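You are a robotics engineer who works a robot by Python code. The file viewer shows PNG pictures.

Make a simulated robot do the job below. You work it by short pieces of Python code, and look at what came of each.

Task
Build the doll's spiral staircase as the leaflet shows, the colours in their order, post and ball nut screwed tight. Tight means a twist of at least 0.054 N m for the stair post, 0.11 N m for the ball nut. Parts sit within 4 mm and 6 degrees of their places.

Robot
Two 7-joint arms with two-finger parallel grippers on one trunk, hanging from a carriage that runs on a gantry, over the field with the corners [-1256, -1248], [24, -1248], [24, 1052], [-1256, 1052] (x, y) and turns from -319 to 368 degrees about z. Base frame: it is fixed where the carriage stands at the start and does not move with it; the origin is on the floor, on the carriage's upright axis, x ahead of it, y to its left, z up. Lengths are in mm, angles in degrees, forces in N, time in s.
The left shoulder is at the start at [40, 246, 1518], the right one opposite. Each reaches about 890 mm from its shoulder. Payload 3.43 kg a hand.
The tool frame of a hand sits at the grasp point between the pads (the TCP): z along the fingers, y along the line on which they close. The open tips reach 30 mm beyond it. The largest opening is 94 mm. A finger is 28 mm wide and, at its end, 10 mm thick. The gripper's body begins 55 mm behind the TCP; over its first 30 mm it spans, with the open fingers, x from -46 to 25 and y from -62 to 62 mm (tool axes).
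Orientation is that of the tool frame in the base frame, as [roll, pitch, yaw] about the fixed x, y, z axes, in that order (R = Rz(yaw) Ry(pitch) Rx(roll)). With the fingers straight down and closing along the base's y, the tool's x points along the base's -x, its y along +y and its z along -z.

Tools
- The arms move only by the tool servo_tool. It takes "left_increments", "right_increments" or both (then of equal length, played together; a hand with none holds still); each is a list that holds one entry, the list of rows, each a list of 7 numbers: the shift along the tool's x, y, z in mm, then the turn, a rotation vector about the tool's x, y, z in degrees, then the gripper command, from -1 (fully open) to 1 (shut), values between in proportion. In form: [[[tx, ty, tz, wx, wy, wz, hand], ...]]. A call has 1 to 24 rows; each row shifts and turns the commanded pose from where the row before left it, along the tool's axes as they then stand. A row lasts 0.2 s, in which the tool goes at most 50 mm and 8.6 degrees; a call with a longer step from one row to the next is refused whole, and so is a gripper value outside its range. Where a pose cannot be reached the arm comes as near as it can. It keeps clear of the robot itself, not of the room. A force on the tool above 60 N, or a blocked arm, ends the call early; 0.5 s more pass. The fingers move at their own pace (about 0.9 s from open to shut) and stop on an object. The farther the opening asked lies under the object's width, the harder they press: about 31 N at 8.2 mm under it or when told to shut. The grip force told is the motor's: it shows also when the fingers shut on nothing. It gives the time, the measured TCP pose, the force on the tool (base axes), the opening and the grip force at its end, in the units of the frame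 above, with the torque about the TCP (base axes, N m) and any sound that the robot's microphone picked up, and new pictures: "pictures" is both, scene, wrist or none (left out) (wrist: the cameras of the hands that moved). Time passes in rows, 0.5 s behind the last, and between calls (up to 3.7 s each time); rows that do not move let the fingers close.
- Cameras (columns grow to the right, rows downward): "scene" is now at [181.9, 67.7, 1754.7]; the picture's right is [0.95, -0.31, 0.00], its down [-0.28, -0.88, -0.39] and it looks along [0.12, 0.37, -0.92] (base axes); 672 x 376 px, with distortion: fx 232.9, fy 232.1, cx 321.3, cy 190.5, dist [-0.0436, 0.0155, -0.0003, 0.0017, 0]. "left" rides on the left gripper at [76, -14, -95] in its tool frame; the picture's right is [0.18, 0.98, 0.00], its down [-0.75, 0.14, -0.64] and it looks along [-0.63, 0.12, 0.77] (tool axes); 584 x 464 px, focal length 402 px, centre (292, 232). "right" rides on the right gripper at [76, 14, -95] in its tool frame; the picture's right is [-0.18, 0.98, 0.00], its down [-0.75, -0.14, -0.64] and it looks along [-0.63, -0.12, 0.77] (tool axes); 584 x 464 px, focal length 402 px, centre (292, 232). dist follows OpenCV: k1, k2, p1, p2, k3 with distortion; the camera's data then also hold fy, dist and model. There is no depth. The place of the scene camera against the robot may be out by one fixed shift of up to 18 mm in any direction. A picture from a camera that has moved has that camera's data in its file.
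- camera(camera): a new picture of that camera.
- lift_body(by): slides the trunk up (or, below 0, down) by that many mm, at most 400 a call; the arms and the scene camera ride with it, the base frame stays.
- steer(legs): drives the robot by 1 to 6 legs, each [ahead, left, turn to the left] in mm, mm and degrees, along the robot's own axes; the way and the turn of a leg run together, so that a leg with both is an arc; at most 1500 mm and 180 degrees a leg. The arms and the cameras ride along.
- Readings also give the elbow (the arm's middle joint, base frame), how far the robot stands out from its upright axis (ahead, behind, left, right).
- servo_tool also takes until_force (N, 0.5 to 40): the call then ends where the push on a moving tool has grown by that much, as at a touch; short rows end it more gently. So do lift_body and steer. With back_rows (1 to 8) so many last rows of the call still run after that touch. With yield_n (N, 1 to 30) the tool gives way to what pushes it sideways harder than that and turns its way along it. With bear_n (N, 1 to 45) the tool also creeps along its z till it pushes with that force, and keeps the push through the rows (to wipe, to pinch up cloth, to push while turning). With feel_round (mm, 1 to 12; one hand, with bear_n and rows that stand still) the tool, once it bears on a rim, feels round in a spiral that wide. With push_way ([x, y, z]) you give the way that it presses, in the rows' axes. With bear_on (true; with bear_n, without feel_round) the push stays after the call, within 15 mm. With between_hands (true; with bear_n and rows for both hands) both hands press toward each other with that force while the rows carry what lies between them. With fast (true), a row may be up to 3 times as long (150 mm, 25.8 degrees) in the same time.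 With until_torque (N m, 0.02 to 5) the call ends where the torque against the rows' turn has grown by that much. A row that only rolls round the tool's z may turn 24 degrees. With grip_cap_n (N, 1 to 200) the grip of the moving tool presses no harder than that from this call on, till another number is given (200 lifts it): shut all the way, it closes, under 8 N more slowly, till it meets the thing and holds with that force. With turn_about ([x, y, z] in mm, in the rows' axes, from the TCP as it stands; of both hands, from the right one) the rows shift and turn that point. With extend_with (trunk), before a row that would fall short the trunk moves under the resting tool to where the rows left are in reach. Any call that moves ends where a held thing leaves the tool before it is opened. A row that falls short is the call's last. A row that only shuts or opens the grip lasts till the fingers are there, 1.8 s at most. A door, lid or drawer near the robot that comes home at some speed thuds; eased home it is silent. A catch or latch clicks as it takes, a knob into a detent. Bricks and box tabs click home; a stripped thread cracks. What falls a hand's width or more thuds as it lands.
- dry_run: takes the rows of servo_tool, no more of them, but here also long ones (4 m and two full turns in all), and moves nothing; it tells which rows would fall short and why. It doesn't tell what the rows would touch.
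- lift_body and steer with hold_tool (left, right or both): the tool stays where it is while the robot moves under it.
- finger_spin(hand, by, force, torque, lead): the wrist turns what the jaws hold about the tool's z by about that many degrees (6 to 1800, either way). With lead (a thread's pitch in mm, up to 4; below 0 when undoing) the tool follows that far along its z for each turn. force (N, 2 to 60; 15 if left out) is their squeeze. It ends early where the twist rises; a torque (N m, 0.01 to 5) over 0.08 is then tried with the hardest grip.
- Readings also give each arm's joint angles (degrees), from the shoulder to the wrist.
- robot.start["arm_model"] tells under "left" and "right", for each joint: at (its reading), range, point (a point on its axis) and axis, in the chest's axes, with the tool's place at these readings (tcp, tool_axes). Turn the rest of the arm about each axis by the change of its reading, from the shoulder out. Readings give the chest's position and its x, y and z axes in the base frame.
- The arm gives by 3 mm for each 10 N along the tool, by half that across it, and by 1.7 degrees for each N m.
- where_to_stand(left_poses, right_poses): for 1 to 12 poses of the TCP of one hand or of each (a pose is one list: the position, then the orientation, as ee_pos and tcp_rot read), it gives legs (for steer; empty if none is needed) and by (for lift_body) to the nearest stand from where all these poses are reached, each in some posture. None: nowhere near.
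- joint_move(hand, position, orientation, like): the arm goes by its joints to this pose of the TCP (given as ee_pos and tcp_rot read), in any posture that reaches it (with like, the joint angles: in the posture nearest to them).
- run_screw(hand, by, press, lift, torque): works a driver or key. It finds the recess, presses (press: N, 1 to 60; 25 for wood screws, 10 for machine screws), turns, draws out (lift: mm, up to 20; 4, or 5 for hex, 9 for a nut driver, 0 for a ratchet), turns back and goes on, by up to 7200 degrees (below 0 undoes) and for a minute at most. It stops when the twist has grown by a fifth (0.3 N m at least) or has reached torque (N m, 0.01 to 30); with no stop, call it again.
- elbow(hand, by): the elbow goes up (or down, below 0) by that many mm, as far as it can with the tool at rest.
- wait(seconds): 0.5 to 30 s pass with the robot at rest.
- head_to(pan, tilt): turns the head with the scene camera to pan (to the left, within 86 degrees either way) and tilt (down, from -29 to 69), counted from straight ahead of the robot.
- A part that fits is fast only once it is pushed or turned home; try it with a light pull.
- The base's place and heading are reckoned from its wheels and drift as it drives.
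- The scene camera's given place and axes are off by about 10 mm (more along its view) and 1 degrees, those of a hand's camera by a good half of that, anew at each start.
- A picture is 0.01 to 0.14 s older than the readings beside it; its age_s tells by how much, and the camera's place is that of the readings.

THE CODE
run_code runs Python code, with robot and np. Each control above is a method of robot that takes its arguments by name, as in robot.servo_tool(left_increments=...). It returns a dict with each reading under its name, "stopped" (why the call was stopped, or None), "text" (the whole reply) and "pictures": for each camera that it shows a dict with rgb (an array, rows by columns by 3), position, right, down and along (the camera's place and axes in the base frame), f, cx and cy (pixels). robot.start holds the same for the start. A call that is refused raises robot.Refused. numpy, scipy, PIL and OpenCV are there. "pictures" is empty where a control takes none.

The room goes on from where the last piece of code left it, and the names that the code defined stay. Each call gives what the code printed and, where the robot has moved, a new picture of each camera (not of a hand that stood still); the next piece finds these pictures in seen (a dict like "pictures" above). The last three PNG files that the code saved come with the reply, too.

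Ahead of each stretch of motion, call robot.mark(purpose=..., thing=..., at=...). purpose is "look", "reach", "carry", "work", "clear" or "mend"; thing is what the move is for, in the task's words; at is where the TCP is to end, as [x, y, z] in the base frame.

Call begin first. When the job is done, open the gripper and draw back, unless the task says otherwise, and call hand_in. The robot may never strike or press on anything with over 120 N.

Request:
begin()

```text
The code runs in /workdir/runs/start0.
time: 0.0
left_ee_pos: [202.3, 736.1, 1071.0]
left_tcp_rot: [-180.0, 0.1, -179.9]
left_wrist_force: [-0.2, 0.2, -0.7]
left_ft_torque: [-0.01, -0.01, 0.0]
left_finger_gap: 93.7
left_grip_force: 0.2
left_joint angles: [6.0, 21.9, 65.9, 79.3, 15.5, -102.2, -82.8]
left_elbow: [83.9, 397.5, 1218.0]
right_ee_pos: [389.5, 44.7, 1081.3]
right_tcp_rot: [-180.0, 0.0, 180.0]
right_wrist_force: [0.4, 0.3, -0.2]
right_ft_torque: [0.01, -0.05, 0.0]
right_finger_gap: 93.9
right_grip_force: 0.1
right_joint angles: [10.5, -6.2, -42.2, 95.4, 8.3, -107.5, 34.6]
right_elbow: [122.9, -188.7, 1194.5]
trunk travel left (down, up): [-751.0, 30.0]
robot x, y, heading: [-0.0, -2.7, 0.2]
stands out: [443.0, 94.0, 799.0, 309.0]
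chest position: [0.4, 0.6, 1518.7]
chest axes: [[1.0, 0.0, 0.0], [0.0, 1.0, 0.0], [0.0, 0.0, 1.0]]
head pan, tilt: [72.1, 67.0]
at 0 s; pictures: scene, right, left
```

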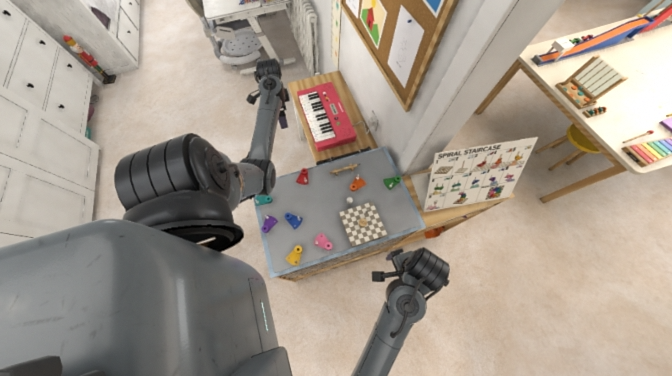

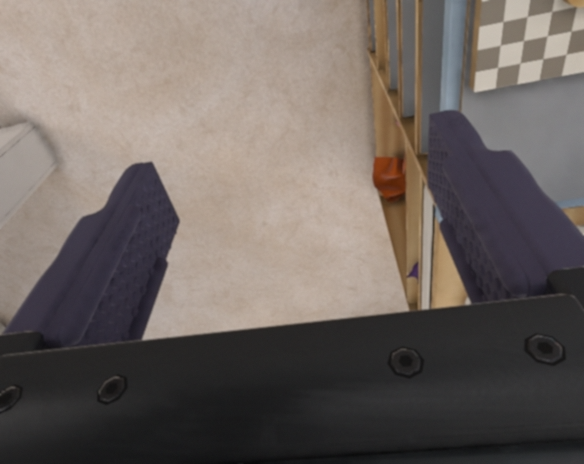

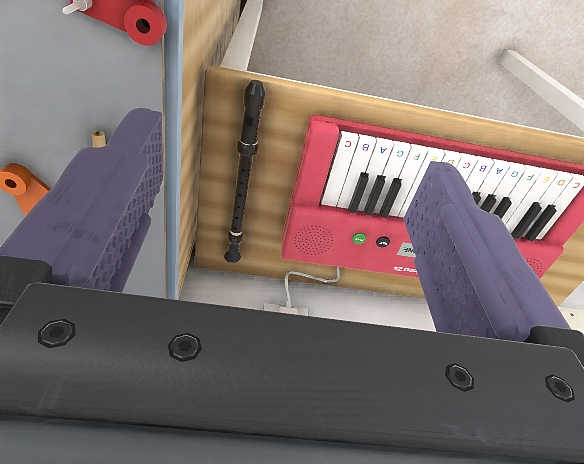

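```python
from PIL import Image
import cv2, json
s=robot.start
print(s.keys())
print(s['arm_model'])
for k,p in s['pictures'].items():
    print(k,{a:b for a,b in p.items() if a!='rgb'})
def save(rgb,name,box=None,z=1):
    im=Image.fromarray(np.asarray(rgb).astype(np.uint8))
    if box: im=im.crop(box)
    if z!=1: im=im.resize((int(im.width*z),int(im.height*z)),Image.BICUBIC)
    im.save(name)
sc=s['pictures']['scene']['rgb']
save(sc,'a.png',(410,125,550,225),7)
save(sc,'b.png',(240,135,440,285),5)
```

```text
dict_keys(['stopped', 'text', 'time', 'left_ee_pos', 'left_tcp_rot', 'left_wrist_force', 'left_ft_torque', 'left_finger_gap', 'left_grip_force', 'left_joint angles', 'left_elbow', 'right_ee_pos', 'right_tcp_rot', 'right_wrist_force', 'right_ft_torque', 'right_finger_gap', 'right_grip_force', 'right_joint angles', 'right_elbow', 'trunk travel left (down, up)', 'robot x, y, heading', 'stands out', 'chest position', 'chest axes', 'head pan, tilt', 'pictures', 'arm_model'])
{'left': {'at': [5.99, 21.9, 65.89, 79.31, 15.49, -102.18, -82.84], 'range': [[-66.0, 170.0], [-23.0, 147.0], [-147.0, 147.0], [2.0, 144.0], [-84.0, 84.0], [-115.0, 115.0], [-172.0, 172.0]], 'point': [[40.0, 173.2, 0.0], [40.0, 246.2, 0.0], [49.8, 284.1, -93.8], [84.4, 399.1, -300.7], [193.4, 660.7, -273.7], [202.9, 736.5, -257.2], [202.9, 736.5, -312.2]], 'axis': [[0.0, -1.0, 0.0], [0.9945, 0.0, 0.1043], [-0.0968, -0.373, 0.9227], [0.9237, -0.3791, -0.0564], [-0.0263, -0.2094, 0.9775], [0.9922, -0.1246, 0.0], [0.0, -0.0002, 1.0]], 'slides': [False, False, False, False, False, False, False], 'tcp': [202.9, 736.6, -447.2], 'tool_axes': [[-1.0, -0.0001, 0.0], [-0.0001, 1.0, 0.0002], [0.0, 0.0002, -1.0]]}, 'right': {'at': [10.49, -6.24, -42.2, 95.37, 8.27, -107.48, 34.63], 'range': [[-66.0, 170.0],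 [-23.0, 147.0], [-147.0, 147.0], [2.0, 144.0], [-84.0, 84.0], [-115.0, 115.0], [-172.0, 172.0]], 'point': [[40.0, -173.2, 0.0], [40.0, -246.2, 0.0], [58.4, -235.1, -99.3], [123.7, -188.5, -324.7], [328.2, 2.1, -270.4], [389.5, 44.5, -246.9], [389.5, 44.5, -301.9]], 'axis': [[0.0, -1.0, 0.0], [-0.9833, 0.0, -0.1821], [0.181, 0.1087, -0.9775], [0.6751, -0.7365, 0.0431], [0.2472, 0.1707, -0.9538], [0.5681, -0.8229, -0.0001], [0.0, 0.0001, -1.0]], 'slides': [False, False, False, False, False, False, False], 'tcp': [389.5, 44.5, -436.9], 'tool_axes': [[-1.0, 0.0001, 0.0], [0.0001, 1.0, 0.0001], [0.0, 0.0001, -1.0]]}}
scene {'position': array([ 181.9,   67.7, 1754.7]), 'right': array([ 0.9517, -0.3071,  0.    ]), 'down': array([-0.2827, -0.8761, -0.3905]), 'along': array([ 0.1199,  0.3716, -0.9206]), 'f': 232.9, 'cx': 321.3, 'cy': 190.5, 'fy': 232.1, 'dist': array([-0.0436,  0.0155, -0.0003,  0.0017,  0.    ]), 'model': 'radial', 'age_s': 0.111}
right {'position': array([ 312.9,   58.8, 1176.9]), 'right': array([ 1.848e-01,  9.828e-01, -6.000e-04]), 'down': array([ 0.7549, -0.1416,  0.6404]), 'along': array([ 0.6293, -0.1188, -0.768 ]), 'f': 402.2, 'cx': 292.0, 'cy': 232.0, 'age_s': 0.097}
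left {'position': array([ 126.5,  722.1, 1166.9]), 'right': array([-0.1838,  0.983 ,  0.    ]), 'down': array([0.7535, 0.1409, 0.6422]), 'along': array([ 0.6312,  0.118 , -0.7666]), 'f': 402.2, 'cx': 292.0, 'cy': 232.0, 'age_s': 0.102}
at 0 s; pictures: a.png, b.png
```

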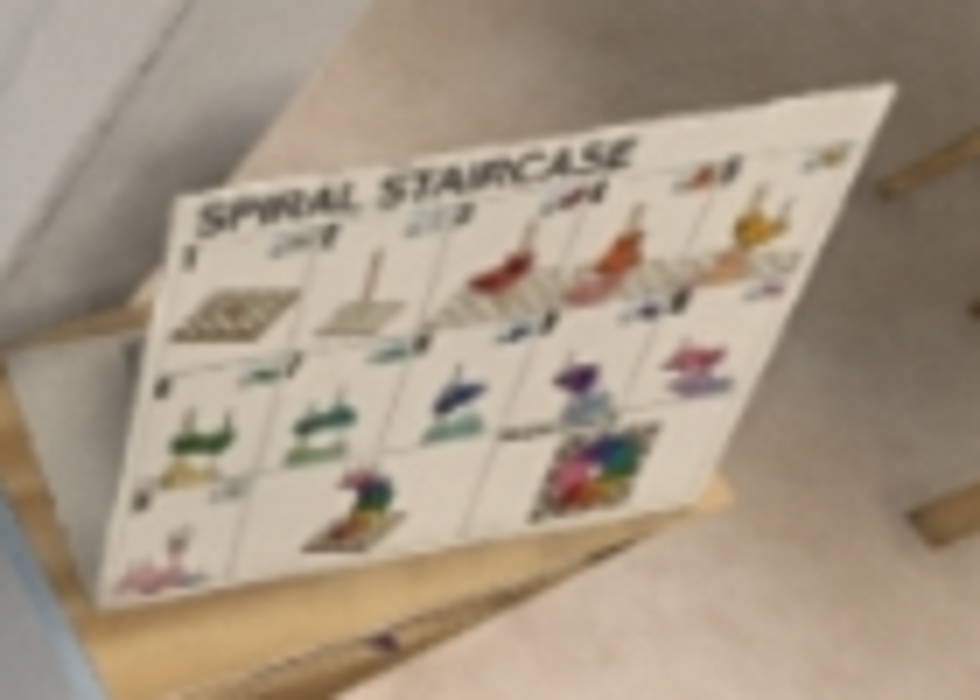

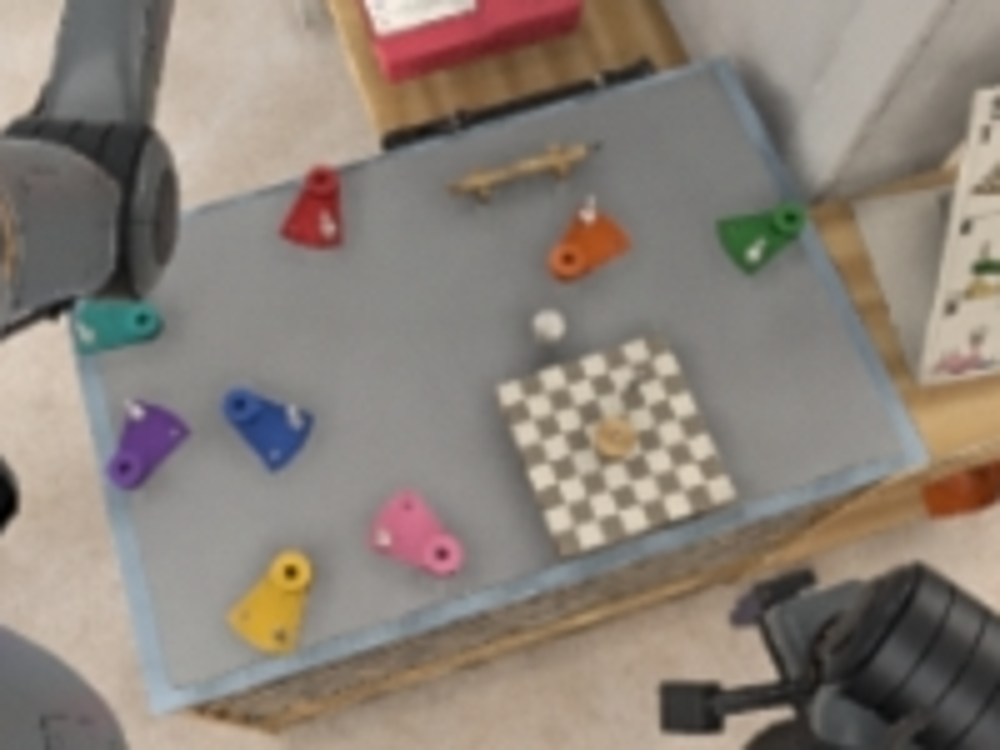

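```python
from scipy.spatial.transform import Rotation as Rot
np.set_printoptions(precision=2,suppress=True,linewidth=160)
def ray(p,u,v):
    if 'dist' in p and p.get('dist') is not None:
        K=np.array([[p['f'],0,p['cx']],[0,p.get('fy',p['f']),p['cy']],[0,0,1]])
        x,y=cv2.undistortPointsIter(np.array([[[u,v]]],float),K,np.array(p['dist']),None,None,(3,100,1e-9))[0,0] if hasattr(cv2,'undistortPointsIter') else cv2.undistortPoints(np.array([[[u,v]]],float),K,np.array(p['dist']))[0,0]
    else:
        x=(u-p['cx'])/p['f']; y=(v-p['cy'])/p['f']
    d=x*np.array(p['right'])+y*np.array(p['down'])+np.array(p['along'])
    return np.array(p['position'],float),d/np.linalg.norm(d)
def onz(p,u,v,z):
    o,d=ray(p,u,v); return o+d*(z-o[2])/d[2]
def tri(obs):
    A=np.zeros((3,3));b=np.zeros(3);rs=[ray(*o) for o in obs]
    for o,d in rs:
        M=np.eye(3)-np.outer(d,d);A+=M;b+=M@o
    x=np.linalg.solve(A,b)
    return x,[round(float(np.linalg.norm(np.cross(x-o,d))),1) for o,d in rs]
def proj(p,X):
    X=np.atleast_2d(X)-np.array(p['position'])
    c=np.stack([X@np.array(p['right']),X@np.array(p['down']),X@np.array(p['along'])],1)
    x=c[:,0]/c[:,2];y=c[:,1]/c[:,2]
    if p.get('dist') is not None:
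        k1,k2,p1,p2,k3=p['dist'];r2=x*x+y*y;k=1+k1*r2+k2*r2*r2+k3*r2**3
        x,y=x*k+2*p1*x*y+p2*(r2+2*x*x),y*k+p1*(r2+2*y*y)+2*p2*x*y
    return np.stack([p['cx']+p['f']*x,p['cy']+p.get('fy',p['f'])*y],1)
P0=s['pictures']
print(tri([(P0['left'],143,26),(P0['scene'],240+323/5,135+180/5)]))
print(tri([(P0['left'],10,183),(P0['scene'],240+567/5,135+260/5)]))
print(tri([(P0['right'],474,92),(P0['scene'],240+737/5,135+495/5)]))
for z in (800,850):
  print(z)
  for n,(u,v) in dict(red=(323,180),orange=(567,260),green=(790,217),teal=(143,320),purple=(125,468),blue=(241,405),pink=(442,553),yellow=(291,571),ball=(548,324),base=(615,437),c1=(497,385),c2=(655,335),c3=(737,495),c4=(560,555),post1=(450,188),post2=(600,148),t1=(155,712),t2=(928,462),t3=(728,58)).items():
    print(n,onz(P0['scene'],240+u/5,135+v/5,z))
```

```text
(array([258.8 , 599.31, 738.49]), [9.7, 9.7])
(array([455.42, 438.12, 758.2 ]), [5.0, 5.0])
(array([479.47, 182.33, 839.98]), [13.6, 13.6])
800
red [262.94 570.23 800.  ]
orange [448.41 425.15 800.  ]
green [658.12 402.81 800.  ]
teal [ 73.06 485.48 800.  ]
purple [ 28.78 360.14 800.  ]
blue [135.54 383.65 800.  ]
pink [258.77 212.5  800.  ]
yellow [138.15 236.04 800.  ]
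ball [410.54 372.75 800.  ]
base [428.4  259.67 800.  ]
c1 [349.2  333.65 800.  ]
c2 [495.9  334.33 800.  ]
c3 [506.21 182.23 800.  ]
c4 [349.25 181.52 800.  ]
post1 [371.93 526.25 800.  ]
post2 [519.07 523.17 800.  ]
t1 [  8.01 163.93 800.  ]
t2 [671.04 157.7  800.  ]
t3 [674.87 578.44 800.  ]
850
red [258.69 543.91 850.  ]
orange [434.45 406.43 850.  ]
green [633.18 385.26 850.  ]
teal [ 78.76 463.6  850.  ]
purple [ 36.8  344.83 850.  ]
blue [137.96 367.11 850.  ]
pink [254.74 204.92 850.  ]
yellow [140.45 227.22 850.  ]
ball [398.56 356.78 850.  ]
base [415.49 249.62 850.  ]
c1 [340.44 319.73 850.  ]
c2 [479.45 320.37 850.  ]
c3 [489.23 176.24 850.  ]
c4 [340.48 175.56 850.  ]
post1 [361.98 502.23 850.  ]
post2 [501.41 499.32 850.  ]
t1 [ 17.12 158.89 850.  ]
t2 [645.42 152.99 850.  ]
t3 [649.05 551.69 850.  ]
at 0 s; pictures: none, as the robot has not moved
```

```python
def avgpic(cam,n=8):
    acc=None
    for i in range(n):
        r=robot.camera(camera=cam);p=r['pictures'][cam]
        acc=p['rgb'].astype(float) if acc is None else acc+p['rgb']
    p=dict(p);p['rgb']=acc/n
    return p
S0=avgpic('scene',10)
print({a:b for a,b in S0.items() if a!='rgb'})
src=np.float32([[435,153],[537.7,137],[511.5,197],[424.3,211.7]])-0.5
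dst=np.float32([[0,0],[1200,0],[1200,850],[0,850]])
H=cv2.getPerspectiveTransform(src,dst)
w=cv2.warpPerspective(S0['rgb'].astype(np.float32),H,(1200,850),flags=cv2.INTER_LANCZOS4)
w=np.clip(w+1.2*(w-cv2.GaussianBlur(w,(0,0),14)),0,255)
save(w,'a.png')
save(S0['rgb'],'b.png',(240,135,440,285),6)
save(S0['rgb'],'c.png',None,2)
for z in (600,700,750):
    print(z,[onz(S0,u,v,z) for u,v in src[2:]])
for z in (850,900,1000):
    print(z,[onz(S0,u,v,z) for u,v in src[:2]])
```

```text
{'position': array([ 181.9,   67.7, 1754.7]), 'right': array([ 0.95, -0.31,  0.  ]), 'down': array([-0.28, -0.88, -0.39]), 'along': array([ 0.12,  0.37, -0.92]), 'f': 232.9, 'cx': 321.3, 'cy': 190.5, 'fy': 232.1, 'dist': array([-0.04,  0.02, -0.  ,  0.  ,  0.  ]), 'model': 'radial', 'age_s': 0.111}
600 [array([1300.83,  183.62,  600.  ]), array([805.2 , 257.27, 600.  ])]
700 [array([1203.93,  173.58,  700.  ]), array([751.22, 240.86, 700.  ])]
750 [array([1155.48,  168.56,  750.  ]), array([724.23, 232.65, 750.  ])]
850 [array([850.6 , 454.24, 850.  ]), array([1373.09,  383.62,  850.  ])]
900 [array([813.64, 432.88, 900.  ]), array([1307.26,  366.16,  900.  ])]
1000 [array([ 739.73,  390.15, 1000.  ]), array([1175.59,  331.24, 1000.  ])]
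at 0 s; pictures: a.png, b.png, c.png
```

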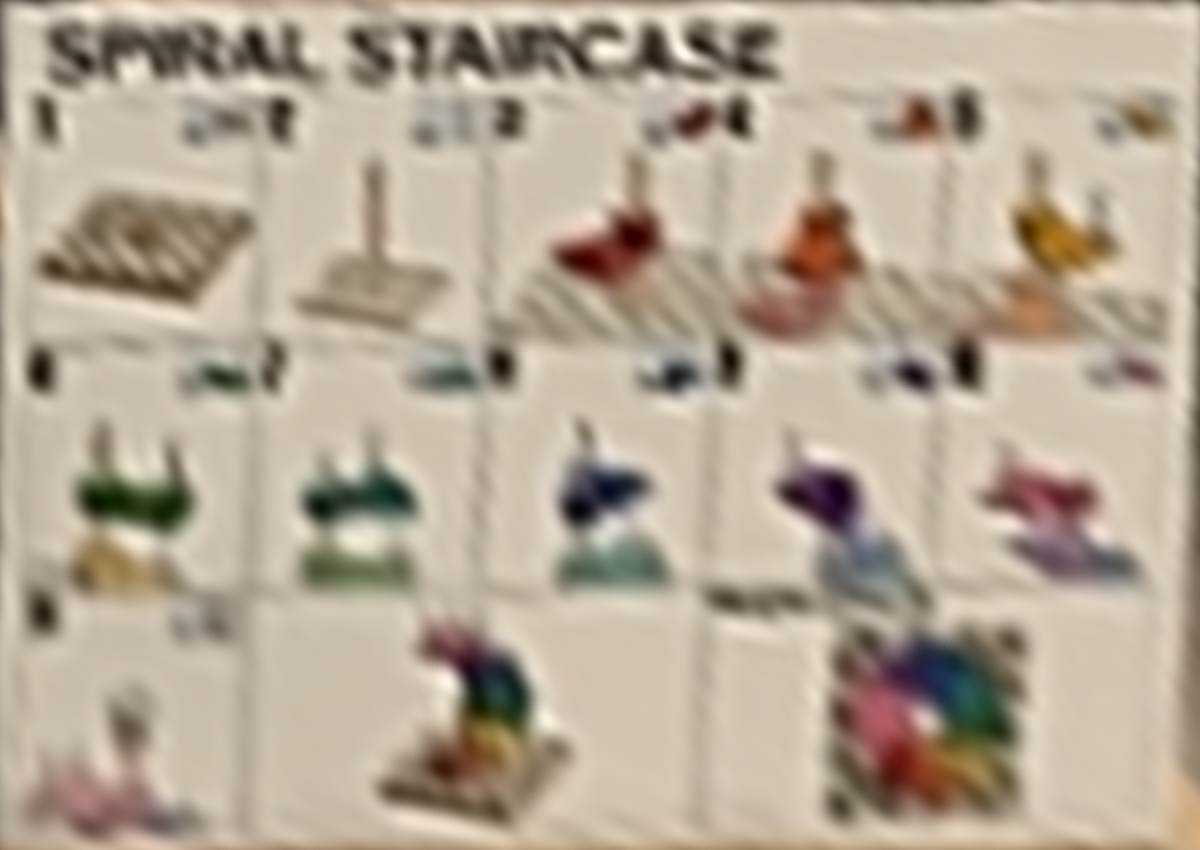

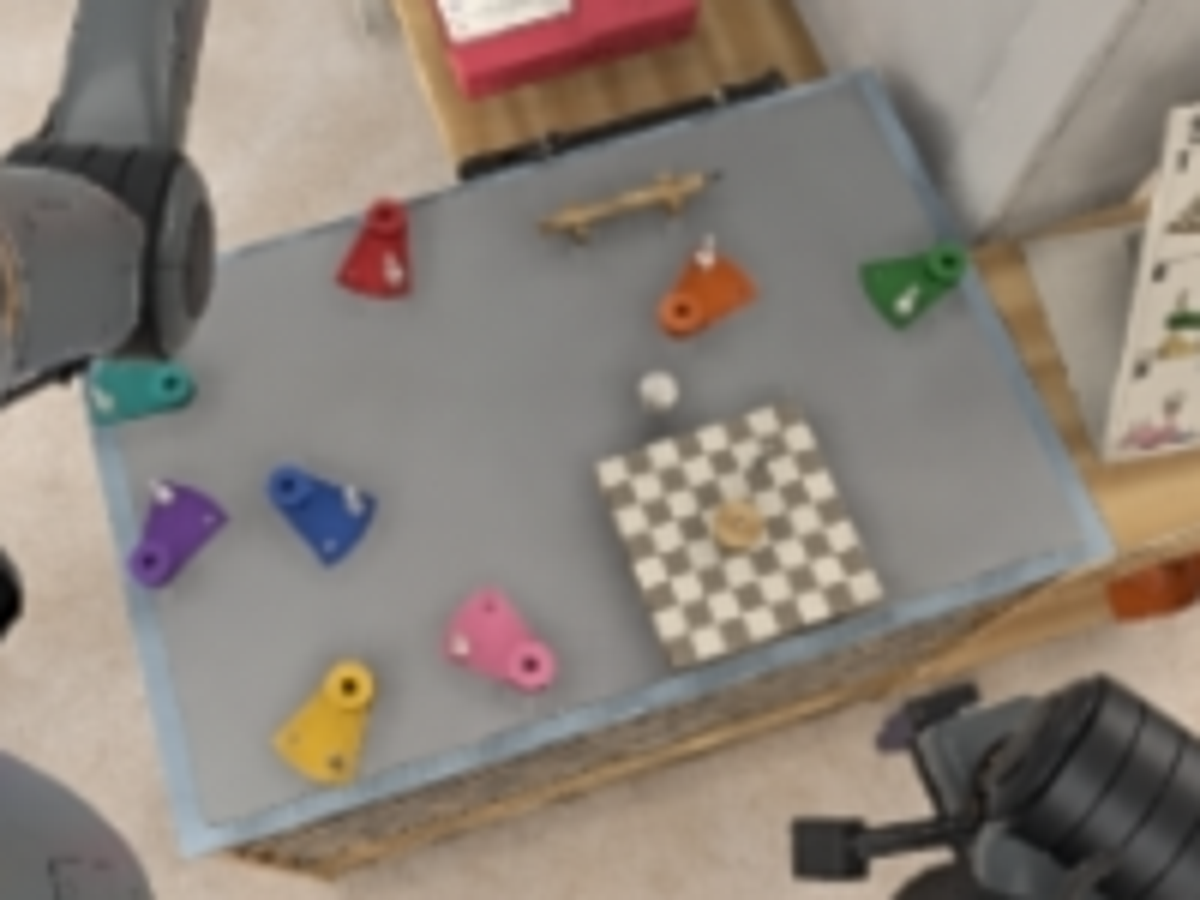

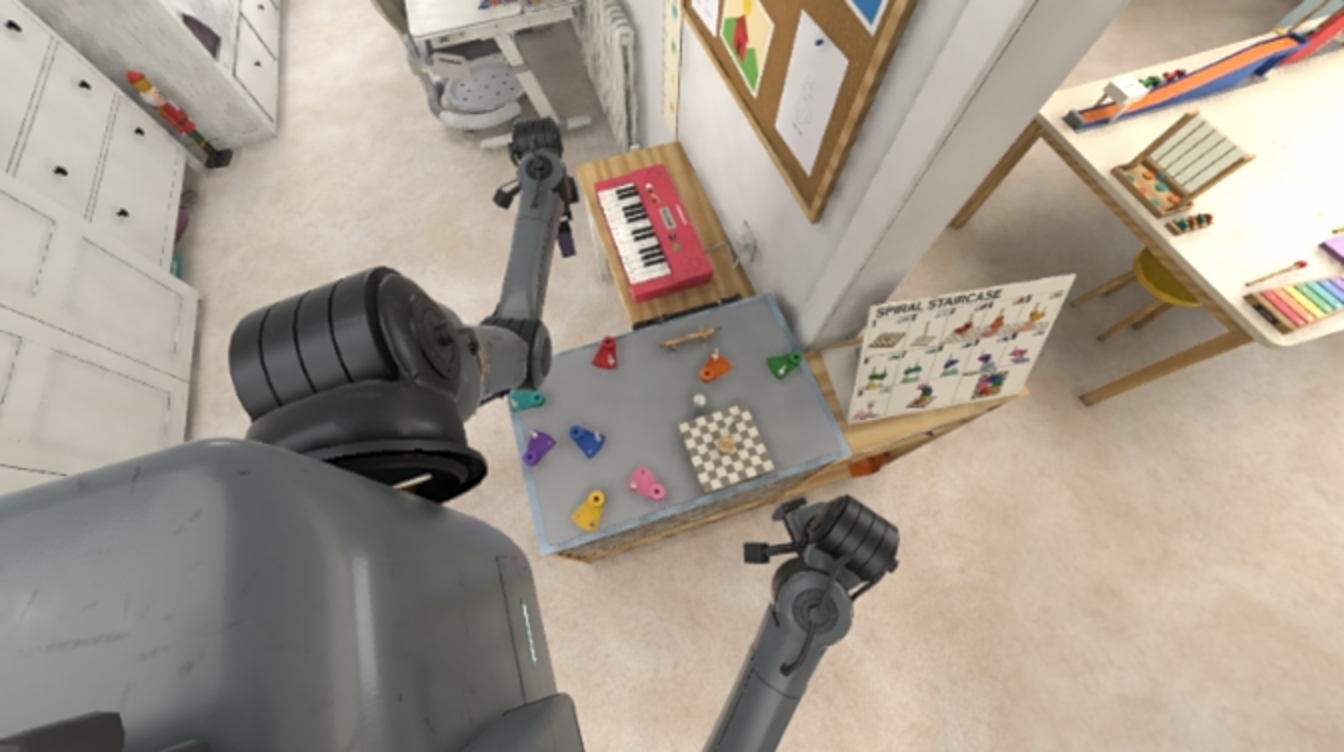

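```python
L0=avgpic('left',4);R0=avgpic('right',4)
save(L0['rgb'],'a.png',(0,0,240,240),4)
save(R0['rgb'],'b.png',(400,0,584,140),5)
AM=s['arm_model']
def fk(h,q,allpts=False):
    m=AM[h];Rm=np.eye(3);t=np.zeros(3);pts=[];axs=[]
    for i in range(7):
        p=np.array(m['point'][i]);a=np.array(m['axis'][i]);a=a/np.linalg.norm(a)
        pts.append(Rm@p+t);axs.append(Rm@a)
        th=np.radians(q[i]-m['at'][i]);K=np.array([[0,-a[2],a[1]],[a[2],0,-a[0]],[-a[1],a[0],0]])
        Ri=np.eye(3)+np.sin(th)*K+(1-np.cos(th))*K@K
        t=t+Rm@(p-Ri@p);Rm=Rm@Ri
    P=Rm@np.array(m['tcp'])+t;T=Rm@np.array(m['tool_axes']).T
    return (P,T,np.array(pts),np.array(axs)) if allpts else (P,T)
for h in ('left','right'):
    P,T,pts,axs=fk(h,[0,0,0,0,0,0,0],True);print(h,P,T,pts,axs,sep='\n')
z=760
for n,(h_,a_,b_) in dict(red=((388,215),(337,282),(411,296)),orange=((681,312),(717,252),(759,293)),yellow=((349,686),(274,742),(350,782)),green=((948,261),(861,264),(901,328)),teal=((171,384),(88,362),(96,424)),blue=((290,486),(332,567),(378,502)),purple=((150,562),(228,516),(168,481)),pink=((531,664),(492,588),(445,650))).items():
    H_=onz(S0,240+h_[0]/6,135+h_[1]/6,z+8);A_=onz(S0,240+a_[0]/6,135+a_[1]/6,z);B_=onz(S0,240+b_[0]/6,135+b_[1]/6,z)
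    d=(A_+B_)/2-H_
    print(n,H_,np.degrees(np.arctan2(d[1],d[0]))%360,np.linalg.norm((A_-H_)[:2]),np.linalg.norm((B_-H_)[:2]),np.linalg.norm(A_-B_))
print(onz(S0,240+738/6,135+523/6,770),onz(S0,240+762/6,135+457/6,765))
```

```text
left
[  40.01  246.33 -889.92]
[[-1. -0.  0.]
 [-0.  1.  0.]
 [-0.  0. -1.]]
[[  40.    173.2     0.  ]
 [  40.    246.2     0.  ]
 [  39.96  246.19 -101.64]
 [  71.29  246.17 -338.81]
 [  40.01  246.21 -621.77]
 [  40.01  246.24 -699.92]
 [  40.    246.24 -754.92]]
[[ 0. -1.  0.]
 [ 1.  0. -0.]
 [ 0. -0.  1.]
 [-0. -1. -0.]
 [ 1. -0. -0.]
 [-0. -1. -0.]
 [-0. -0.  1.]]
right
[  40.01 -246.14 -890.01]
[[-1.  0.  0.]
 [ 0.  1.  0.]
 [-0.  0. -1.]]
[[  40.   -173.2     0.  ]
 [  40.   -246.2     0.  ]
 [  40.01 -246.14 -101.6 ]
 [  71.25 -246.19 -338.8 ]
 [  39.97 -246.21 -621.85]
 [  39.99 -246.13 -700.01]
 [  40.   -246.14 -755.01]]
[[ 0. -1.  0.]
 [-1.  0. -0.]
 [ 0.  0. -1.]
 [-0. -1. -0.]
 [-1.  0. -0.]
 [-0. -1. -0.]
 [ 0.  0. -1.]]
red [266.21 587.84 768.  ] 243.0017594389604 67.7292374970131 70.19022612625568 59.73708582276381
orange [457.79 436.99 768.  ] 20.37831866875073 64.59907340008512 66.31314966535628 47.187274985300974
yellow [136.41 241.19 768.  ] 226.17943633443608 63.412127653684 63.764896741881635 59.71658124429005
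green [673.86 413.56 768.  ] 188.23575991857425 66.70791634120819 68.08328251167755 60.85982315123773
teal [ 68.98 499.62 768.  ] 165.94642933636686 71.08556028886356 63.404767557224396 51.95758697508259
blue [134.54 394.07 768.  ] 306.8976385320422 67.05930670230943 65.14601609835242 58.343546872877816
purple [ 23.58 369.66 768.  ] 41.85938422372098 64.00890843027729 63.6361152192222 53.75276455397765
pink [261.66 216.96 768.  ] 124.77155894880089 61.89269863388437 61.4306864846887 55.57385535259618
[436.53 266.68 770.  ] [473.62 309.22 765.  ]
at 0 s; pictures: a.png, b.png
```

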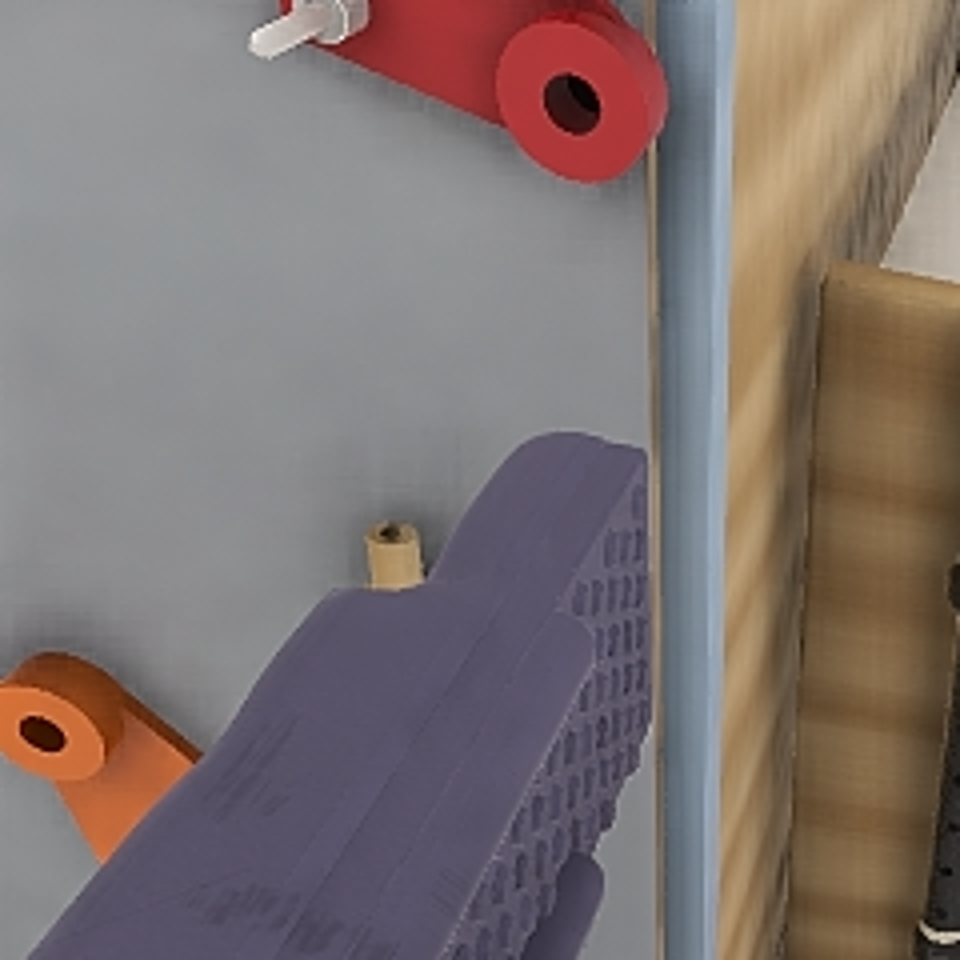

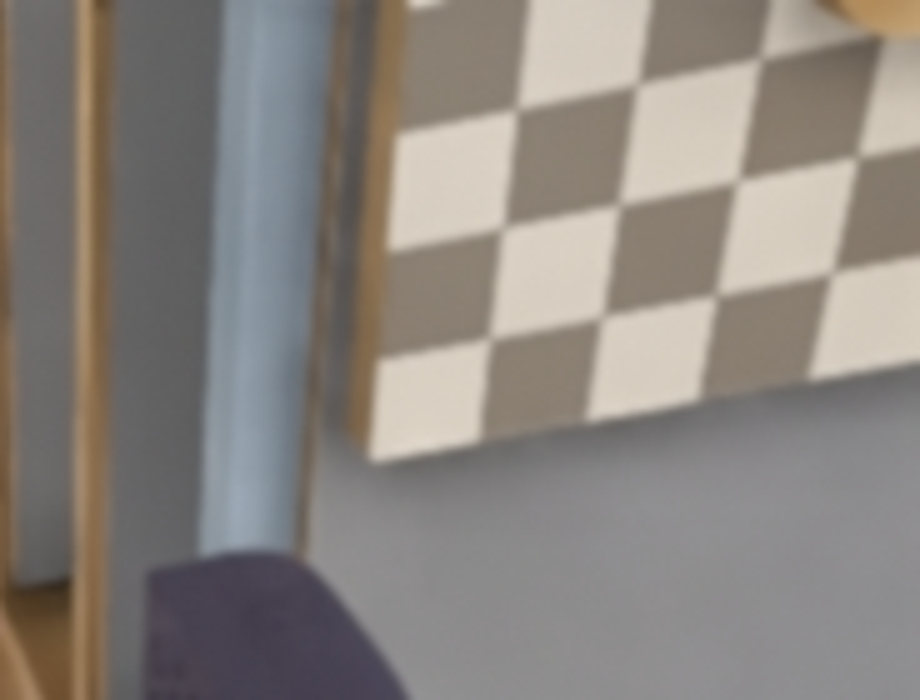

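```python
import time
def Rt(psi,tau):
    # fingers point to azimuth psi, tilted tau from straight down, camera on top (tau>0)
    p,t=np.radians([psi,tau]);hd=np.array([np.cos(p),np.sin(p),0]);Z=np.array([0,0,1.])
    z=hd*np.sin(t)-Z*np.cos(t);x=hd*np.cos(t)+Z*np.sin(t)
    return np.stack([x,np.cross(z,x),z],1)
def rpy(R): return Rot.from_matrix(R).as_euler('xyz',degrees=True)
def Rrpy(a): return Rot.from_euler('xyz',a,degrees=True).as_matrix()
def rotv(ax,th):
    return Rot.from_rotvec(np.outer(th,ax)).as_matrix()
RNG=np.array(AM['left']['range'])
def ikall(h,P,R,step=3):
    # P,R in chest frame; sweep over j7, closed form for the rest; returns q (n,7), elbows
    sg=1 if h=='left' else -1
    S=np.array([40,246.2*sg,0]);W=P-190*R[:,2]
    q7=np.radians(np.arange(-171,172,step))
    R6=R@rotv([0,0,sg],-q7)
    v=np.einsum('nji,j->ni',R6,S-W)
    a=np.array([31.3,338.8]);b=np.array([31.3,283.0]);la,lb=np.linalg.norm(a),np.linalg.norm(b)
    q6=np.radians(np.arange(-115,115.1,1.0))
    c,s_=np.cos(q6)[None],np.sin(q6)[None]
    def f(vx,vy,vz,c,s_):
        x=vx*c-vz*s_;z=vx*s_+vz*c-78.2
        rho=np.hypot(vy,z)*np.sign(z)
        return np.hypot(x-31.3,rho-283.0)-la,x,z,rho
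    F,_,Zz,_=f(v[:,0:1],v[:,1:2],v[:,2:3],c,s_)
    i,j=np.nonzero((F[:,:-1]*F[:,1:]<0)&(Zz[:,:-1]*Zz[:,1:]>0))
    if len(i)==0: return np.zeros((0,7)),np.zeros((0,3))
    t6=q6[j]+(q6[j+1]-q6[j])*F[i,j]/(F[i,j]-F[i,j+1])
    _,x,z,rho=f(v[i,0],v[i,1],v[i,2],np.cos(t6),np.sin(t6))
    t5=np.arctan(v[i,1]/z)*sg
    R4=R6[i]@rotv([0,-1,0],-t6)@rotv([sg,0,0],-t5)
    t4=np.arctan2(x-31.3,rho-283.0)+np.arctan2(31.3,338.8)
    R3=R4@rotv([0,-1,0],-t4)
    e=Rot.from_matrix(R3).as_euler('YXZ')
    q=np.degrees(np.stack([-e[:,0],sg*e[:,1],sg*e[:,2],t4,t5,t6,q7[i]],1))
    q2=q.copy();q2[:,0]=(q[:,0]+360)%360-180;q2[:,1]=180-q[:,1];q2[:,2]=(q[:,2]+360)%360-180
    E=S+R3@np.array([31.3,0,-338.8])
    q=np.vstack([q,q2]);E=np.vstack([E,E])
    ok=np.all((q>=RNG[:,0])&(q<=RNG[:,1]),1)
    return q[ok],E[ok]
for h in ('left','right'):
    P,T=fk(h,AM[h]['at']);t0=time.time();q,E=ikall(h,P,T);print(time.time()-t0,len(q))
    k=np.argmin(np.abs(q-AM[h]['at']).sum(1));print(q[k],AM[h]['at'],fk(h,q[0])[0]-P)
def tochest(st,P,R):
    x,y,hd,z=st;Rz=Rot.from_euler('z',hd,degrees=True).as_matrix()
    return Rz.T@(np.array(P)-[x,y,z]),Rz.T@R
def best(h,st,P,R,step=4):
    q,E=ikall(h,*tochest(st,P,R),step=step)
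    if len(q)==0: return -1,None
    sg=1 if h=='left' else -1
    m=np.minimum(q-RNG[:,0],RNG[:,1]-q);m[:,3]=np.minimum(q[:,3]-20,144-q[:,3]);m=m.min(1)
    m[(E[:,1]*sg<215)&(E[:,0]<170)]=-1
    m[E[:,2]>-20]=-1
    k=np.argmax(m);return m[k],q[k]
def tcp_for(pt,R,off=(0,0,18)): return np.array(pt)-R@np.array(off)
STEP=dict(red=((266,588),243),orange=((458,437),20),yellow=((136,241),226),green=((674,414),188),teal=((69,500),166),blue=((135,394),307),purple=((24,370),42),pink=((262,217),125))
def show(h,st,pt,tau):
    out=''
    for psi in range(0,360,15):
        R=Rt(psi,tau);m,q=best(h,st,tcp_for(pt,R),R);out+='%4d'%m if m>=0 else '   .'
    return out
for st in [(0,0,0,1320),(24,170,0,1380),(24,270,0,1420)]:
    print(st);print(' '*14+''.join('%4d'%p for p in range(0,360,15)))
    for h in ('left','right'):
        print('%-14s'%(h+' top')+show(h,st,(437,267,950),42));print('%-14s'%(h+' low')+show(h,st,(437,267,790),42))
        for n in ('red','orange','yellow','green'):
            print('%-14s'%(h+' '+n)+show(h,st,(*STEP[n][0],765),42))
```

```text
0.010865211486816406 43
[ 6.18 21.7  66.61 79.47 12.96 77.87 81.  ] [5.99, 21.9, 65.89, 79.31, 15.49, -102.18, -82.84] [ -0.08  -0.   380.03]
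0.0013535022735595703 29
[ 10.94  -5.84 -43.17  95.3   10.89  72.45 -33.  ] [10.49, -6.24, -42.2, 95.37, 8.27, -107.48, 34.63] [ -0.05  -0.13 380.01]
(0, 0, 0, 1320)
                 0  15  30  45  60  75  90 105 120 135 150 165 180 195 210 225 240 255 270 285 300 315 330 345
left top         5  13  16  20  26  32  38  45  50  47  45  43  42  41  38  34  33  27  25  22  17   2   .   .
left low         .   0  11  22  32  40  46  43  39  35  32  30  28  27  27  27  25  22  18   2   .   .   .   .
left red        27  18   8   .   .   2  13  22  31  38  43  46  38  31  25  20  19  22  27  34  39  36  32  28
left orange      1   .   .   .  10  20  28  34  38  30  18   1   .   .   .   .   .  14  27  29  25  19  15   8
left yellow      6  18  27  28  29  31  32  34  35  37  37  38  38  35  31  24  17  11   .   .   .   .   .   .
left green       .   .   .   .   .   .   .   .   .   .   .   .   .   .   .   .   .   .   .   .   .   .   .   .
right top        1   7   9   2   .   .   .   .   .   .   .   .   .   .   .   .   .   .   .   .   .   .   .   .
right low        .   .   .   .   .   .   .   .   .   .   .   .   .   .   .   .   .   .   .   .   .   .   .   .
right red        .   .   .   .   .   .   .   .   .   .   .   .   .   .   .   .   .   .   .   .   .   .   .   .
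right orange     .   .   .   .   .   .   .   .   .   .   .   .   .   .   .   .   .   .   .   .   .   .   .   .
right yellow     .   .   4   6   .   .   .   .   .   .   .   .   .   .   .   .   .   .   .   .   .   .   .   .
right green      .   .   .   .   .   .   .   .   .   .   .   .   .   .   .   .   .   .   .   .   .   .   .   .
(24, 170, 0, 1380)
                 0  15  30  45  60  75  90 105 120 135 150 165 180 195 210 225 240 255 270 285 300 315 330 345
left top        15  27  32  37  41  36  33  30  28  27  26  27  26  25  23  23  19  15   3   .   .   .   .   1
left low         2  12  20  28  34  28  23  18  14  11   8   8  11  11  11  12   7   3   .   .   .   .   .   .
left red         9   .   .   7  15  20  26  33  38  43  46  44  41  38  36  34  32  28  25  22  18  16  12  12
left orange      .   .   4  13  20  27  32  35  29  20  10   .   .   .   5  16  21  21  18  13   6   2   0   .
left yellow     17  26  34  34  34  33  32  31  30  29  29  28  25  22   7   .   .   .   .   .   .   .   .   4
left green       .   .   .   .   .   .   .   .   .   .   .   .   .   .   .   .   .   .   .   .   .   .   .   .
right top       27  15   3   .   .   .   .   .   1   2   .   3   .   .   .   .   .   .   .   2   7  13  19  25
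right low        7   .   .   .   .   .   .   .   5   2   .   .   .   .   .   .   .   .   .   .   .   3  11  15
right red        .   .   .   .   .   .   .   .   .   .   .   .   .   .   .   .   .   .   .   .   .   .   .   .
right orange     .   .   .   .   .   .   .   .   .   .   .   .   .   .   .   .   .   .   .   .   .   .   .   .
right yellow    14   8   .   .   .   .   .   .   .   .   .   .   .   .   .   .   .   .   .   .   .   .   .   .
right green      .   .   .   .   .   .   .   .   .   .   .   .   .   .   .   .   .   .   .   .   .   .   .   .
(24, 270, 0, 1420)
                 0  15  30  45  60  75  90 105 120 135 150 165 180 195 210 225 240 255 270 285 300 315 330 345
left top        19  31  34  29  23  19  14  10   7   5   4   5   6   9  11  10   5   .   .   .   .   .   .   6
left low         1  10  17  19  11   1   .   .   .   .   .   .   .   .   .   7  10   2   .   .   .   .   .   .
left red         .   .   6  17  22  26  31  36  39  42  39  35  32  30  28  25  22  19  14   0   8   7   8   3
left orange      .   .   7  14  20  24  23   8   .   .   .   .   .   .   .   .  15  17  13   0   .   .   .   .
left yellow     10   .   .   .   .   .   .   .   .   .   .   .   .   .   .   .   .   .   .   .   .   .   .   1
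left green       .   .   .   .   .   .   .   .   .   .   .   .   .   .   .   .   .   .   .   .   .   .   .   .
right top       19   6   .   .   .   .   .   .   6  11  12  10   7   6   6   6   8  11  15  20  24  30  35  31
right low        1   .   .   .   .   .   .   3  10   7   .   .   .   .   .   .   .   .   .   3  13  20  17  10
right red        .   .   .   .   .   .   .   .   .   .   .   .   .   .   .   .   .   .   .   .   .   .   .   .
right orange     .   .   .   .   .   .   .   .   .   .   .   .   .   .   .   .   .   .   .   .   .   .   .   .
right yellow    10   .   .   .   .   .   .   .   .   .   .   .   .   .   .   .   .   .   .  23  24  25  25  22
right green      .   .   .   .   .   .   .   .   .   .   .   .   .   .   .   .   .   .   .   .   .   .   .   .
at 0 s; pictures: none, as the robot has not moved
```

```python
def ikall(h,P,R,step=3):
    sg=1 if h=='left' else -1
    S=np.array([40,246.2*sg,0]);W=P-190*R[:,2]
    q7=np.radians(np.arange(-171,172,step))
    R6=R@np.diag([-1.,1,-1])@rotv([0,0,sg],-q7)
    v=np.einsum('nji,j->ni',R6,S-W)
    la=np.hypot(31.3,338.8)
    q6=np.radians(np.arange(-115,115.1,1.0))
    def f(vx,vy,vz,c,s_):
        x=vx*c-vz*s_;z=vx*s_+vz*c-78.2
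        rho=np.hypot(vy,z)*np.sign(z)
        return np.hypot(x-31.3,rho-283.0)-la,x,z,rho
    return None
def ikall(h,P,R,step=3):
    # sweep j7 and j6, root on the forearm/upper arm triangle
    sg=1 if h=='left' else -1
    S=np.array([40,246.2*sg,0]);W=P-190*R[:,2]
    q7=np.radians(np.arange(-171,172,step));q6=np.radians(np.arange(-115,115.1,1.0))
    R6=R@np.diag([-1.,1,-1])@rotv([0,0,sg],-q7)
    v=np.einsum('nji,j->ni',R6,S-W)
    la=np.hypot(31.3,338.8)
    def f(vx,vy,vz,c,s_):
        x=vx*c-vz*s_;z=vx*s_+vz*c-78.2
        rho=np.hypot(vy,z)*np.sign(z)
        return np.hypot(x-31.3,rho-283.0)-la,x,z,rho
    F,_,Zz,_=f(v[:,0:1],v[:,1:2],v[:,2:3],np.cos(q6)[None],np.sin(q6)[None])
    i,j=np.nonzero((F[:,:-1]*F[:,1:]<0)&(Zz[:,:-1]*Zz[:,1:]>0))
    if len(i)==0: return np.zeros((0,7)),np.zeros((0,3))
    t6=q6[j]+(q6[j+1]-q6[j])*F[i,j]/(F[i,j]-F[i,j+1])
    _,x,z,rho=f(v[i,0],v[i,1],v[i,2],np.cos(t6),np.sin(t6))
    t5=np.arctan(v[i,1]/z)*sg
    R4=R6[i]@rotv([0,-1,0],-t6)@rotv([sg,0,0],-t5)
    t4=np.arctan2(x-31.3,rho-283.0)+np.arctan2(31.3,338.8)
    R3=R4@rotv([0,-1,0],-t4)
    e=Rot.from_matrix(R3).as_euler('YXZ')
    q=np.degrees(np.stack([-e[:,0],sg*e[:,1],sg*e[:,2],t4,t5,t6,q7[i]],1))
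    q2=q.copy();q2[:,0]=(q[:,0]+360)%360-180;q2[:,1]=180-q[:,1];q2[:,2]=(q[:,2]+360)%360-180
    E=S+R3@np.array([31.3,0,-338.8])
    q=np.vstack([q,q2]);E=np.vstack([E,E])
    ok=np.all((q>=RNG[:,0])&(q<=RNG[:,1]),1)
    return q[ok],E[ok]
for h in ('left','right'):
    P,T=fk(h,AM[h]['at']);q,E=ikall(h,P,T)
    k=np.argmin(np.abs(q-AM[h]['at']).sum(1));print(q[k],AM[h]['at'],fk(h,q[0])[0]-P)
for st in [(24,170,0,1280),(24,270,0,1350),(24,330,0,1420)]:
    print(st);print(' '*14+''.join('%4d'%p for p in range(0,360,15)))
    for h in ('left','right'):
        print('%-14s'%(h+' top')+show(h,st,(437,267,950),40));print('%-14s'%(h+' low')+show(h,st,(437,267,790),40))
        for n in ('red','orange','yellow','green'):
            print('%-14s'%(h+' '+n)+show(h,st,(*STEP[n][0],765),40))
```

```text
[   5.87   22.04   65.44   79.2    17.08 -102.21  -84.  ] [5.99, 21.9, 65.89, 79.31, 15.49, -102.18, -82.84] [-0.03  0.01  0.02]
[  10.13   -6.58  -41.38   95.43    6.06 -107.44   36.  ] [10.49, -6.24, -42.2, 95.37, 8.27, -107.48, 34.63] [-0.06  0.04  0.15]
(24, 170, 0, 1280)
                 0  15  30  45  60  75  90 105 120 135 150 165 180 195 210 225 240 255 270 285 300 315 330 345
left top        11   8   .   .   .   .   .   .   .   .   .   .   .   .   .   5  20  31  27  21  15  12   9   9
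left low        32  28  18   9   2   0   .   .   .   .   .   0   8  15  10  11  21  29  37  39  35  31  28  28
left red        24  22  21  21  22  22  14   7   1   3   6  10   9  15  16  22  17  11   7  13   7   9  25  13
left orange     31  32  36  26  17   9   4   5   4   1   4   8   .   5  14  15   9  16  25  33  41  40  36  33
left yellow      3   .   .   .   .   .   .   .   2  10   7   3   1   5   9  13  13  13  13  11   9   7   7   7
left green      53  52  48  41  30  12   .   .   .   .   .   .   .   .   .   .   .   .   .  13  29  40  48  52
right top       11  21  27  27  29  32  38  42  37  21   1   .   0   .   .   .   .   .   .   .   .   .   .   2
right low       30  36  41  44  46  46  43  37  29  21  11   .   .   .   .   .   .   .   .   0   5   9  14  21
right red        .   .   .   .   .   .   .   .   .   .   .   .   .   .   .   .   .   .   .   .   .   .   .   .
right orange     .   3   9  13  15  15  11   2   .   .   .   .   .   .   .   .   .   .   .   .   .   .   .   .
right yellow     4  15  19  23  23  22  24  26  29  25  21  17   9   3   1   .   .   .   .   .   .   .   .   .
right green      .   .   .   .   .   .   .   .   .   .   .   .   .   .   .   .   .   .   .   .   .   .   .   .
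(24, 270, 0, 1350)
                 0  15  30  45  60  75  90 105 120 135 150 165 180 195 210 225 240 255 270 285 300 315 330 345
left top        22  11   2   .   .   .   .   .   .   .   .   .   9   8   1  21  32  41  37  32  27  25  23  26
left low        41  33  24  17  12   9   7   3   .   .   .   .   3   4   7  13  22  29  37  43  48  47  46  47
left red        33  32  27  26  22  16  11   6   5   6  12  13  18  22  23  19  15  11  13  21  29  37  35  34
left orange     46  49  39  29  20  14  10   9   9   8   7   7   7   7   8  14  13  21  29  37  44  48  46  45
left yellow     12   7   2   .   .   .   .   .   .   .   5  11   7   9  13  17  20  21  25  22  19  17  15  15
left green      36  32  23   5   .   .   .   .   .   .   .   .   .   .   .   .   .   .   .   .  11  26  33  36
right top       23  25  23  24  27  31  36  41  31  21   1   8  10   .   .   .   .   .   .   .   .   .   2  12
right low       42  48  46  46  48  43  37  29  21  13   7   5   3   0   .   .   1   5   7   9  12  17  24  34
right red        .   .   .   3   8  11  10   5   .   .   .   .   .   .   .   .   .   .   .   .   .   .   .   .
right orange    11  18  23  27  28  27  24  16   4   .   .   .   .   .   .   .   .   .   .   .   .   .   .   3
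right yellow    10  11  11  14  17  19  23  17  14  13   9   5   7  11  11   4   .   .   .   .   .   .   2   6
right green      .   .   .   .   .   .   .   .   .   .   .   .   .   .   .   .   .   .   .   .   .   .   .   .
(24, 330, 0, 1420)
                 0  15  30  45  60  75  90 105 120 135 150 165 180 195 210 225 240 255 270 285 300 315 330 345
left top        29  19  11   5   0   .   .   .   .   .   .   .   .   3  12  21  29  37  44  44  41  38  38  40
left low        27  21  14   7   .   .   .   .   .   .   .   .   .   .   .   2  19  29  36  40  42  41  38  33
left red        39  33  28  29  24  19  16  12  10  10  13  17  20  25  23  21  19  16  17  25  31  37  41  43
left orange     49  44  39  34  28  21  12   .   .   .   .   .   .   .   .   4  13  21  29  37  43  48  53  54
left yellow      .   .   .   .   .   .   .   .   .   .   .   .   7  15  15  19  27  27  27  27  25  25  23  17
left green       .   .   .   .   .   .   .   .   .   .   .   .   .   .   .   .   .   .   .   .   .   .   .   .
right top       32  27  27  29  33  37  40  32  23  13   7  15   8   .   .   .   .   .   .   .   1   5  13  23
right low       46  51  52  48  44  37  32  25  17  11  10   .   .   .   .   .   .   5  13  19  24  29  35  41
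right red        .   .   .   8  13  16  15  10   .   .   .   .   .   .   .   .   .   .   .   .   .   .   .   .
right orange    15  22  27  30  31  29  23   9   .   .   .   .   .   .   .   .   .   .   .   .   .   .   .   7
right yellow    17  21  24  25  21  23  27  23  19  16  15  16  19  18  13   8   5   5   6   7   8  11  13  17
right green      .   .   .   .   .   .   .   .   .   .   .   .   .   .   .   .   .   .   .   .   .   .   .   .
at 0 s; pictures: none, as the robot has not moved
```

```python
CUR={h:(np.array(s[h+'_ee_pos'],float),Rrpy(s[h+'_tcp_rot'])) for h in ('left','right')}
def row(P0,R0,P1,R1,g):
    return [float(v) for v in (*(R0.T@(np.array(P1)-P0)),*np.degrees(Rot.from_matrix(R0.T@R1).as_rotvec()),g)]
def dry(h,way,g=-1,start=None):
    P,R=start or CUR[h];rows=[]
    for P1,R1 in way:
        rows.append(row(P,R,P1,R1,g));P,R=np.array(P1,float),R1
    return robot.dry_run(**{h+'_increments':[rows]})
for z in (1300,1200,1100,1000,900):
    R=Rt(135,-70) if z>1000 else Rt(120,-30)
    P=np.array([20,-20,z])
    print(z,best('right',(0,0,0,1518),P,R))
    r=dry('right',[(P,R)]);print(r['text'])
print(r.keys())
```

```text
1300 (-1, None)
right hand would fall short: row 1 (row 1: joint 6 at its end (1 is at the shoulder); short by 335.0 mm and 63.0 degrees; no clear posture reaches the last pose from here; with extend_with the robot looks for a place from which the rows are in reach)
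1200 (-1, None)
right hand would fall short: row 1 (row 1: joint 6 at its end (1 is at the shoulder); short by 277.0 mm and 57.0 degrees; no clear posture reaches the last pose from here; it does with the tool turned by [20.0, 10.0, 20.0] degrees about the base axes; with extend_with the robot looks for a place from which the rows are in reach)
1100 (-1, None)
right hand would fall short: row 1 (row 1: joint 6 at its end (1 is at the shoulder); short by 232.0 mm and 50.0 degrees; no clear posture reaches the last pose from here; it does with the tool turned by [20.0, 10.0, 20.0] degrees about the base axes; with extend_with the robot looks for a place from which the rows are in reach)
1000 (np.float64(-1.0), array([-57.39, -19.23, -52.14,  96.81,  82.58,  -6.62,  25.  ]))
right hand would fall short: row 1 (row 1: joint 6 at its end (1 is at the shoulder); short by 92.0 mm and 16.0 degrees; no clear posture reaches the last pose from here; it does with the tool turned by [13.0, 7.0, 0.0] degrees about the base axes; with extend_with the robot looks for a place from which the rows are in reach)
900 (np.float64(9.149018624151736), array([  10.5 ,    6.96, -114.9 ,   86.34,   11.7 , -105.85,  161.  ]))
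every row is in reach
dict_keys(['stopped', 'text', 'every row is in reach', 'pictures'])
at 0 s; pictures: scene
```

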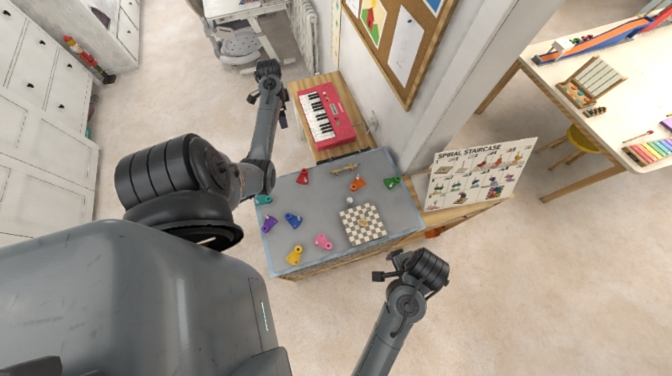

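```python
LOG=[]
def upd(r,quiet=False):
    global LAST
    LAST=r;LOG.append({k:v for k,v in r.items() if k!='pictures'})
    for h in ('left','right'):
        if h+'_ee_pos' in r: CUR[h]=(np.array(r[h+'_ee_pos'],float),Rrpy(r[h+'_tcp_rot']))
    if not quiet: print(r['text'])
    return r
print(tri([(P0['left'],313,117),(P0['scene'],316.5,151)]))
robot.mark(purpose='reach',thing='stair post',at=[222,1006,1071])
r=upd(robot.steer(legs=[[20,272,0]]))
S1=avgpic('scene',4);R1=avgpic('right',4);L1=avgpic('left',2)
```

```text
(array([388.48, 805.6 , 557.63]), [1.6, 1.6])
time: 2.2
left_ee_pos: [216.7, 1004.8, 1071.6]
left_tcp_rot: [180.0, 0.0, -179.6]
left_wrist_force: [-0.1, 0.1, 0.2]
left_ft_torque: [0.06, 0.01, -0.01]
left_finger_gap: 93.7
left_grip_force: 0.0
left_joint angles: [6.0, 21.9, 65.9, 79.3, 15.5, -102.2, -82.8]
left_elbow: [100.4, 666.5, 1218.7]
right_ee_pos: [408.0, 315.8, 1082.3]
right_tcp_rot: [-180.0, 0.1, -179.5]
right_wrist_force: [0.7, -0.2, 0.4]
right_ft_torque: [0.0, -0.01, 0.06]
right_finger_gap: 93.9
right_grip_force: 0.1
right_joint angles: [10.5, -6.2, -42.2, 95.4, 8.3, -107.5, 34.6]
right_elbow: [143.4, 81.1, 1194.8]
trunk travel left (down, up): [-751.0, 30.0]
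robot x, y, heading: [22.4, 269.4, 0.4]
stands out: [443.0, 94.0, 799.0, 309.0]
chest position: [18.8, 267.4, 1518.4]
chest axes: [[1.0, 0.0079, 0.0], [-0.0079, 1.0, 0.0001], [0.0, -0.0001, 1.0]]
head pan, tilt: [72.1, 67.0]
at 2 s; pictures: scene, right, left
```

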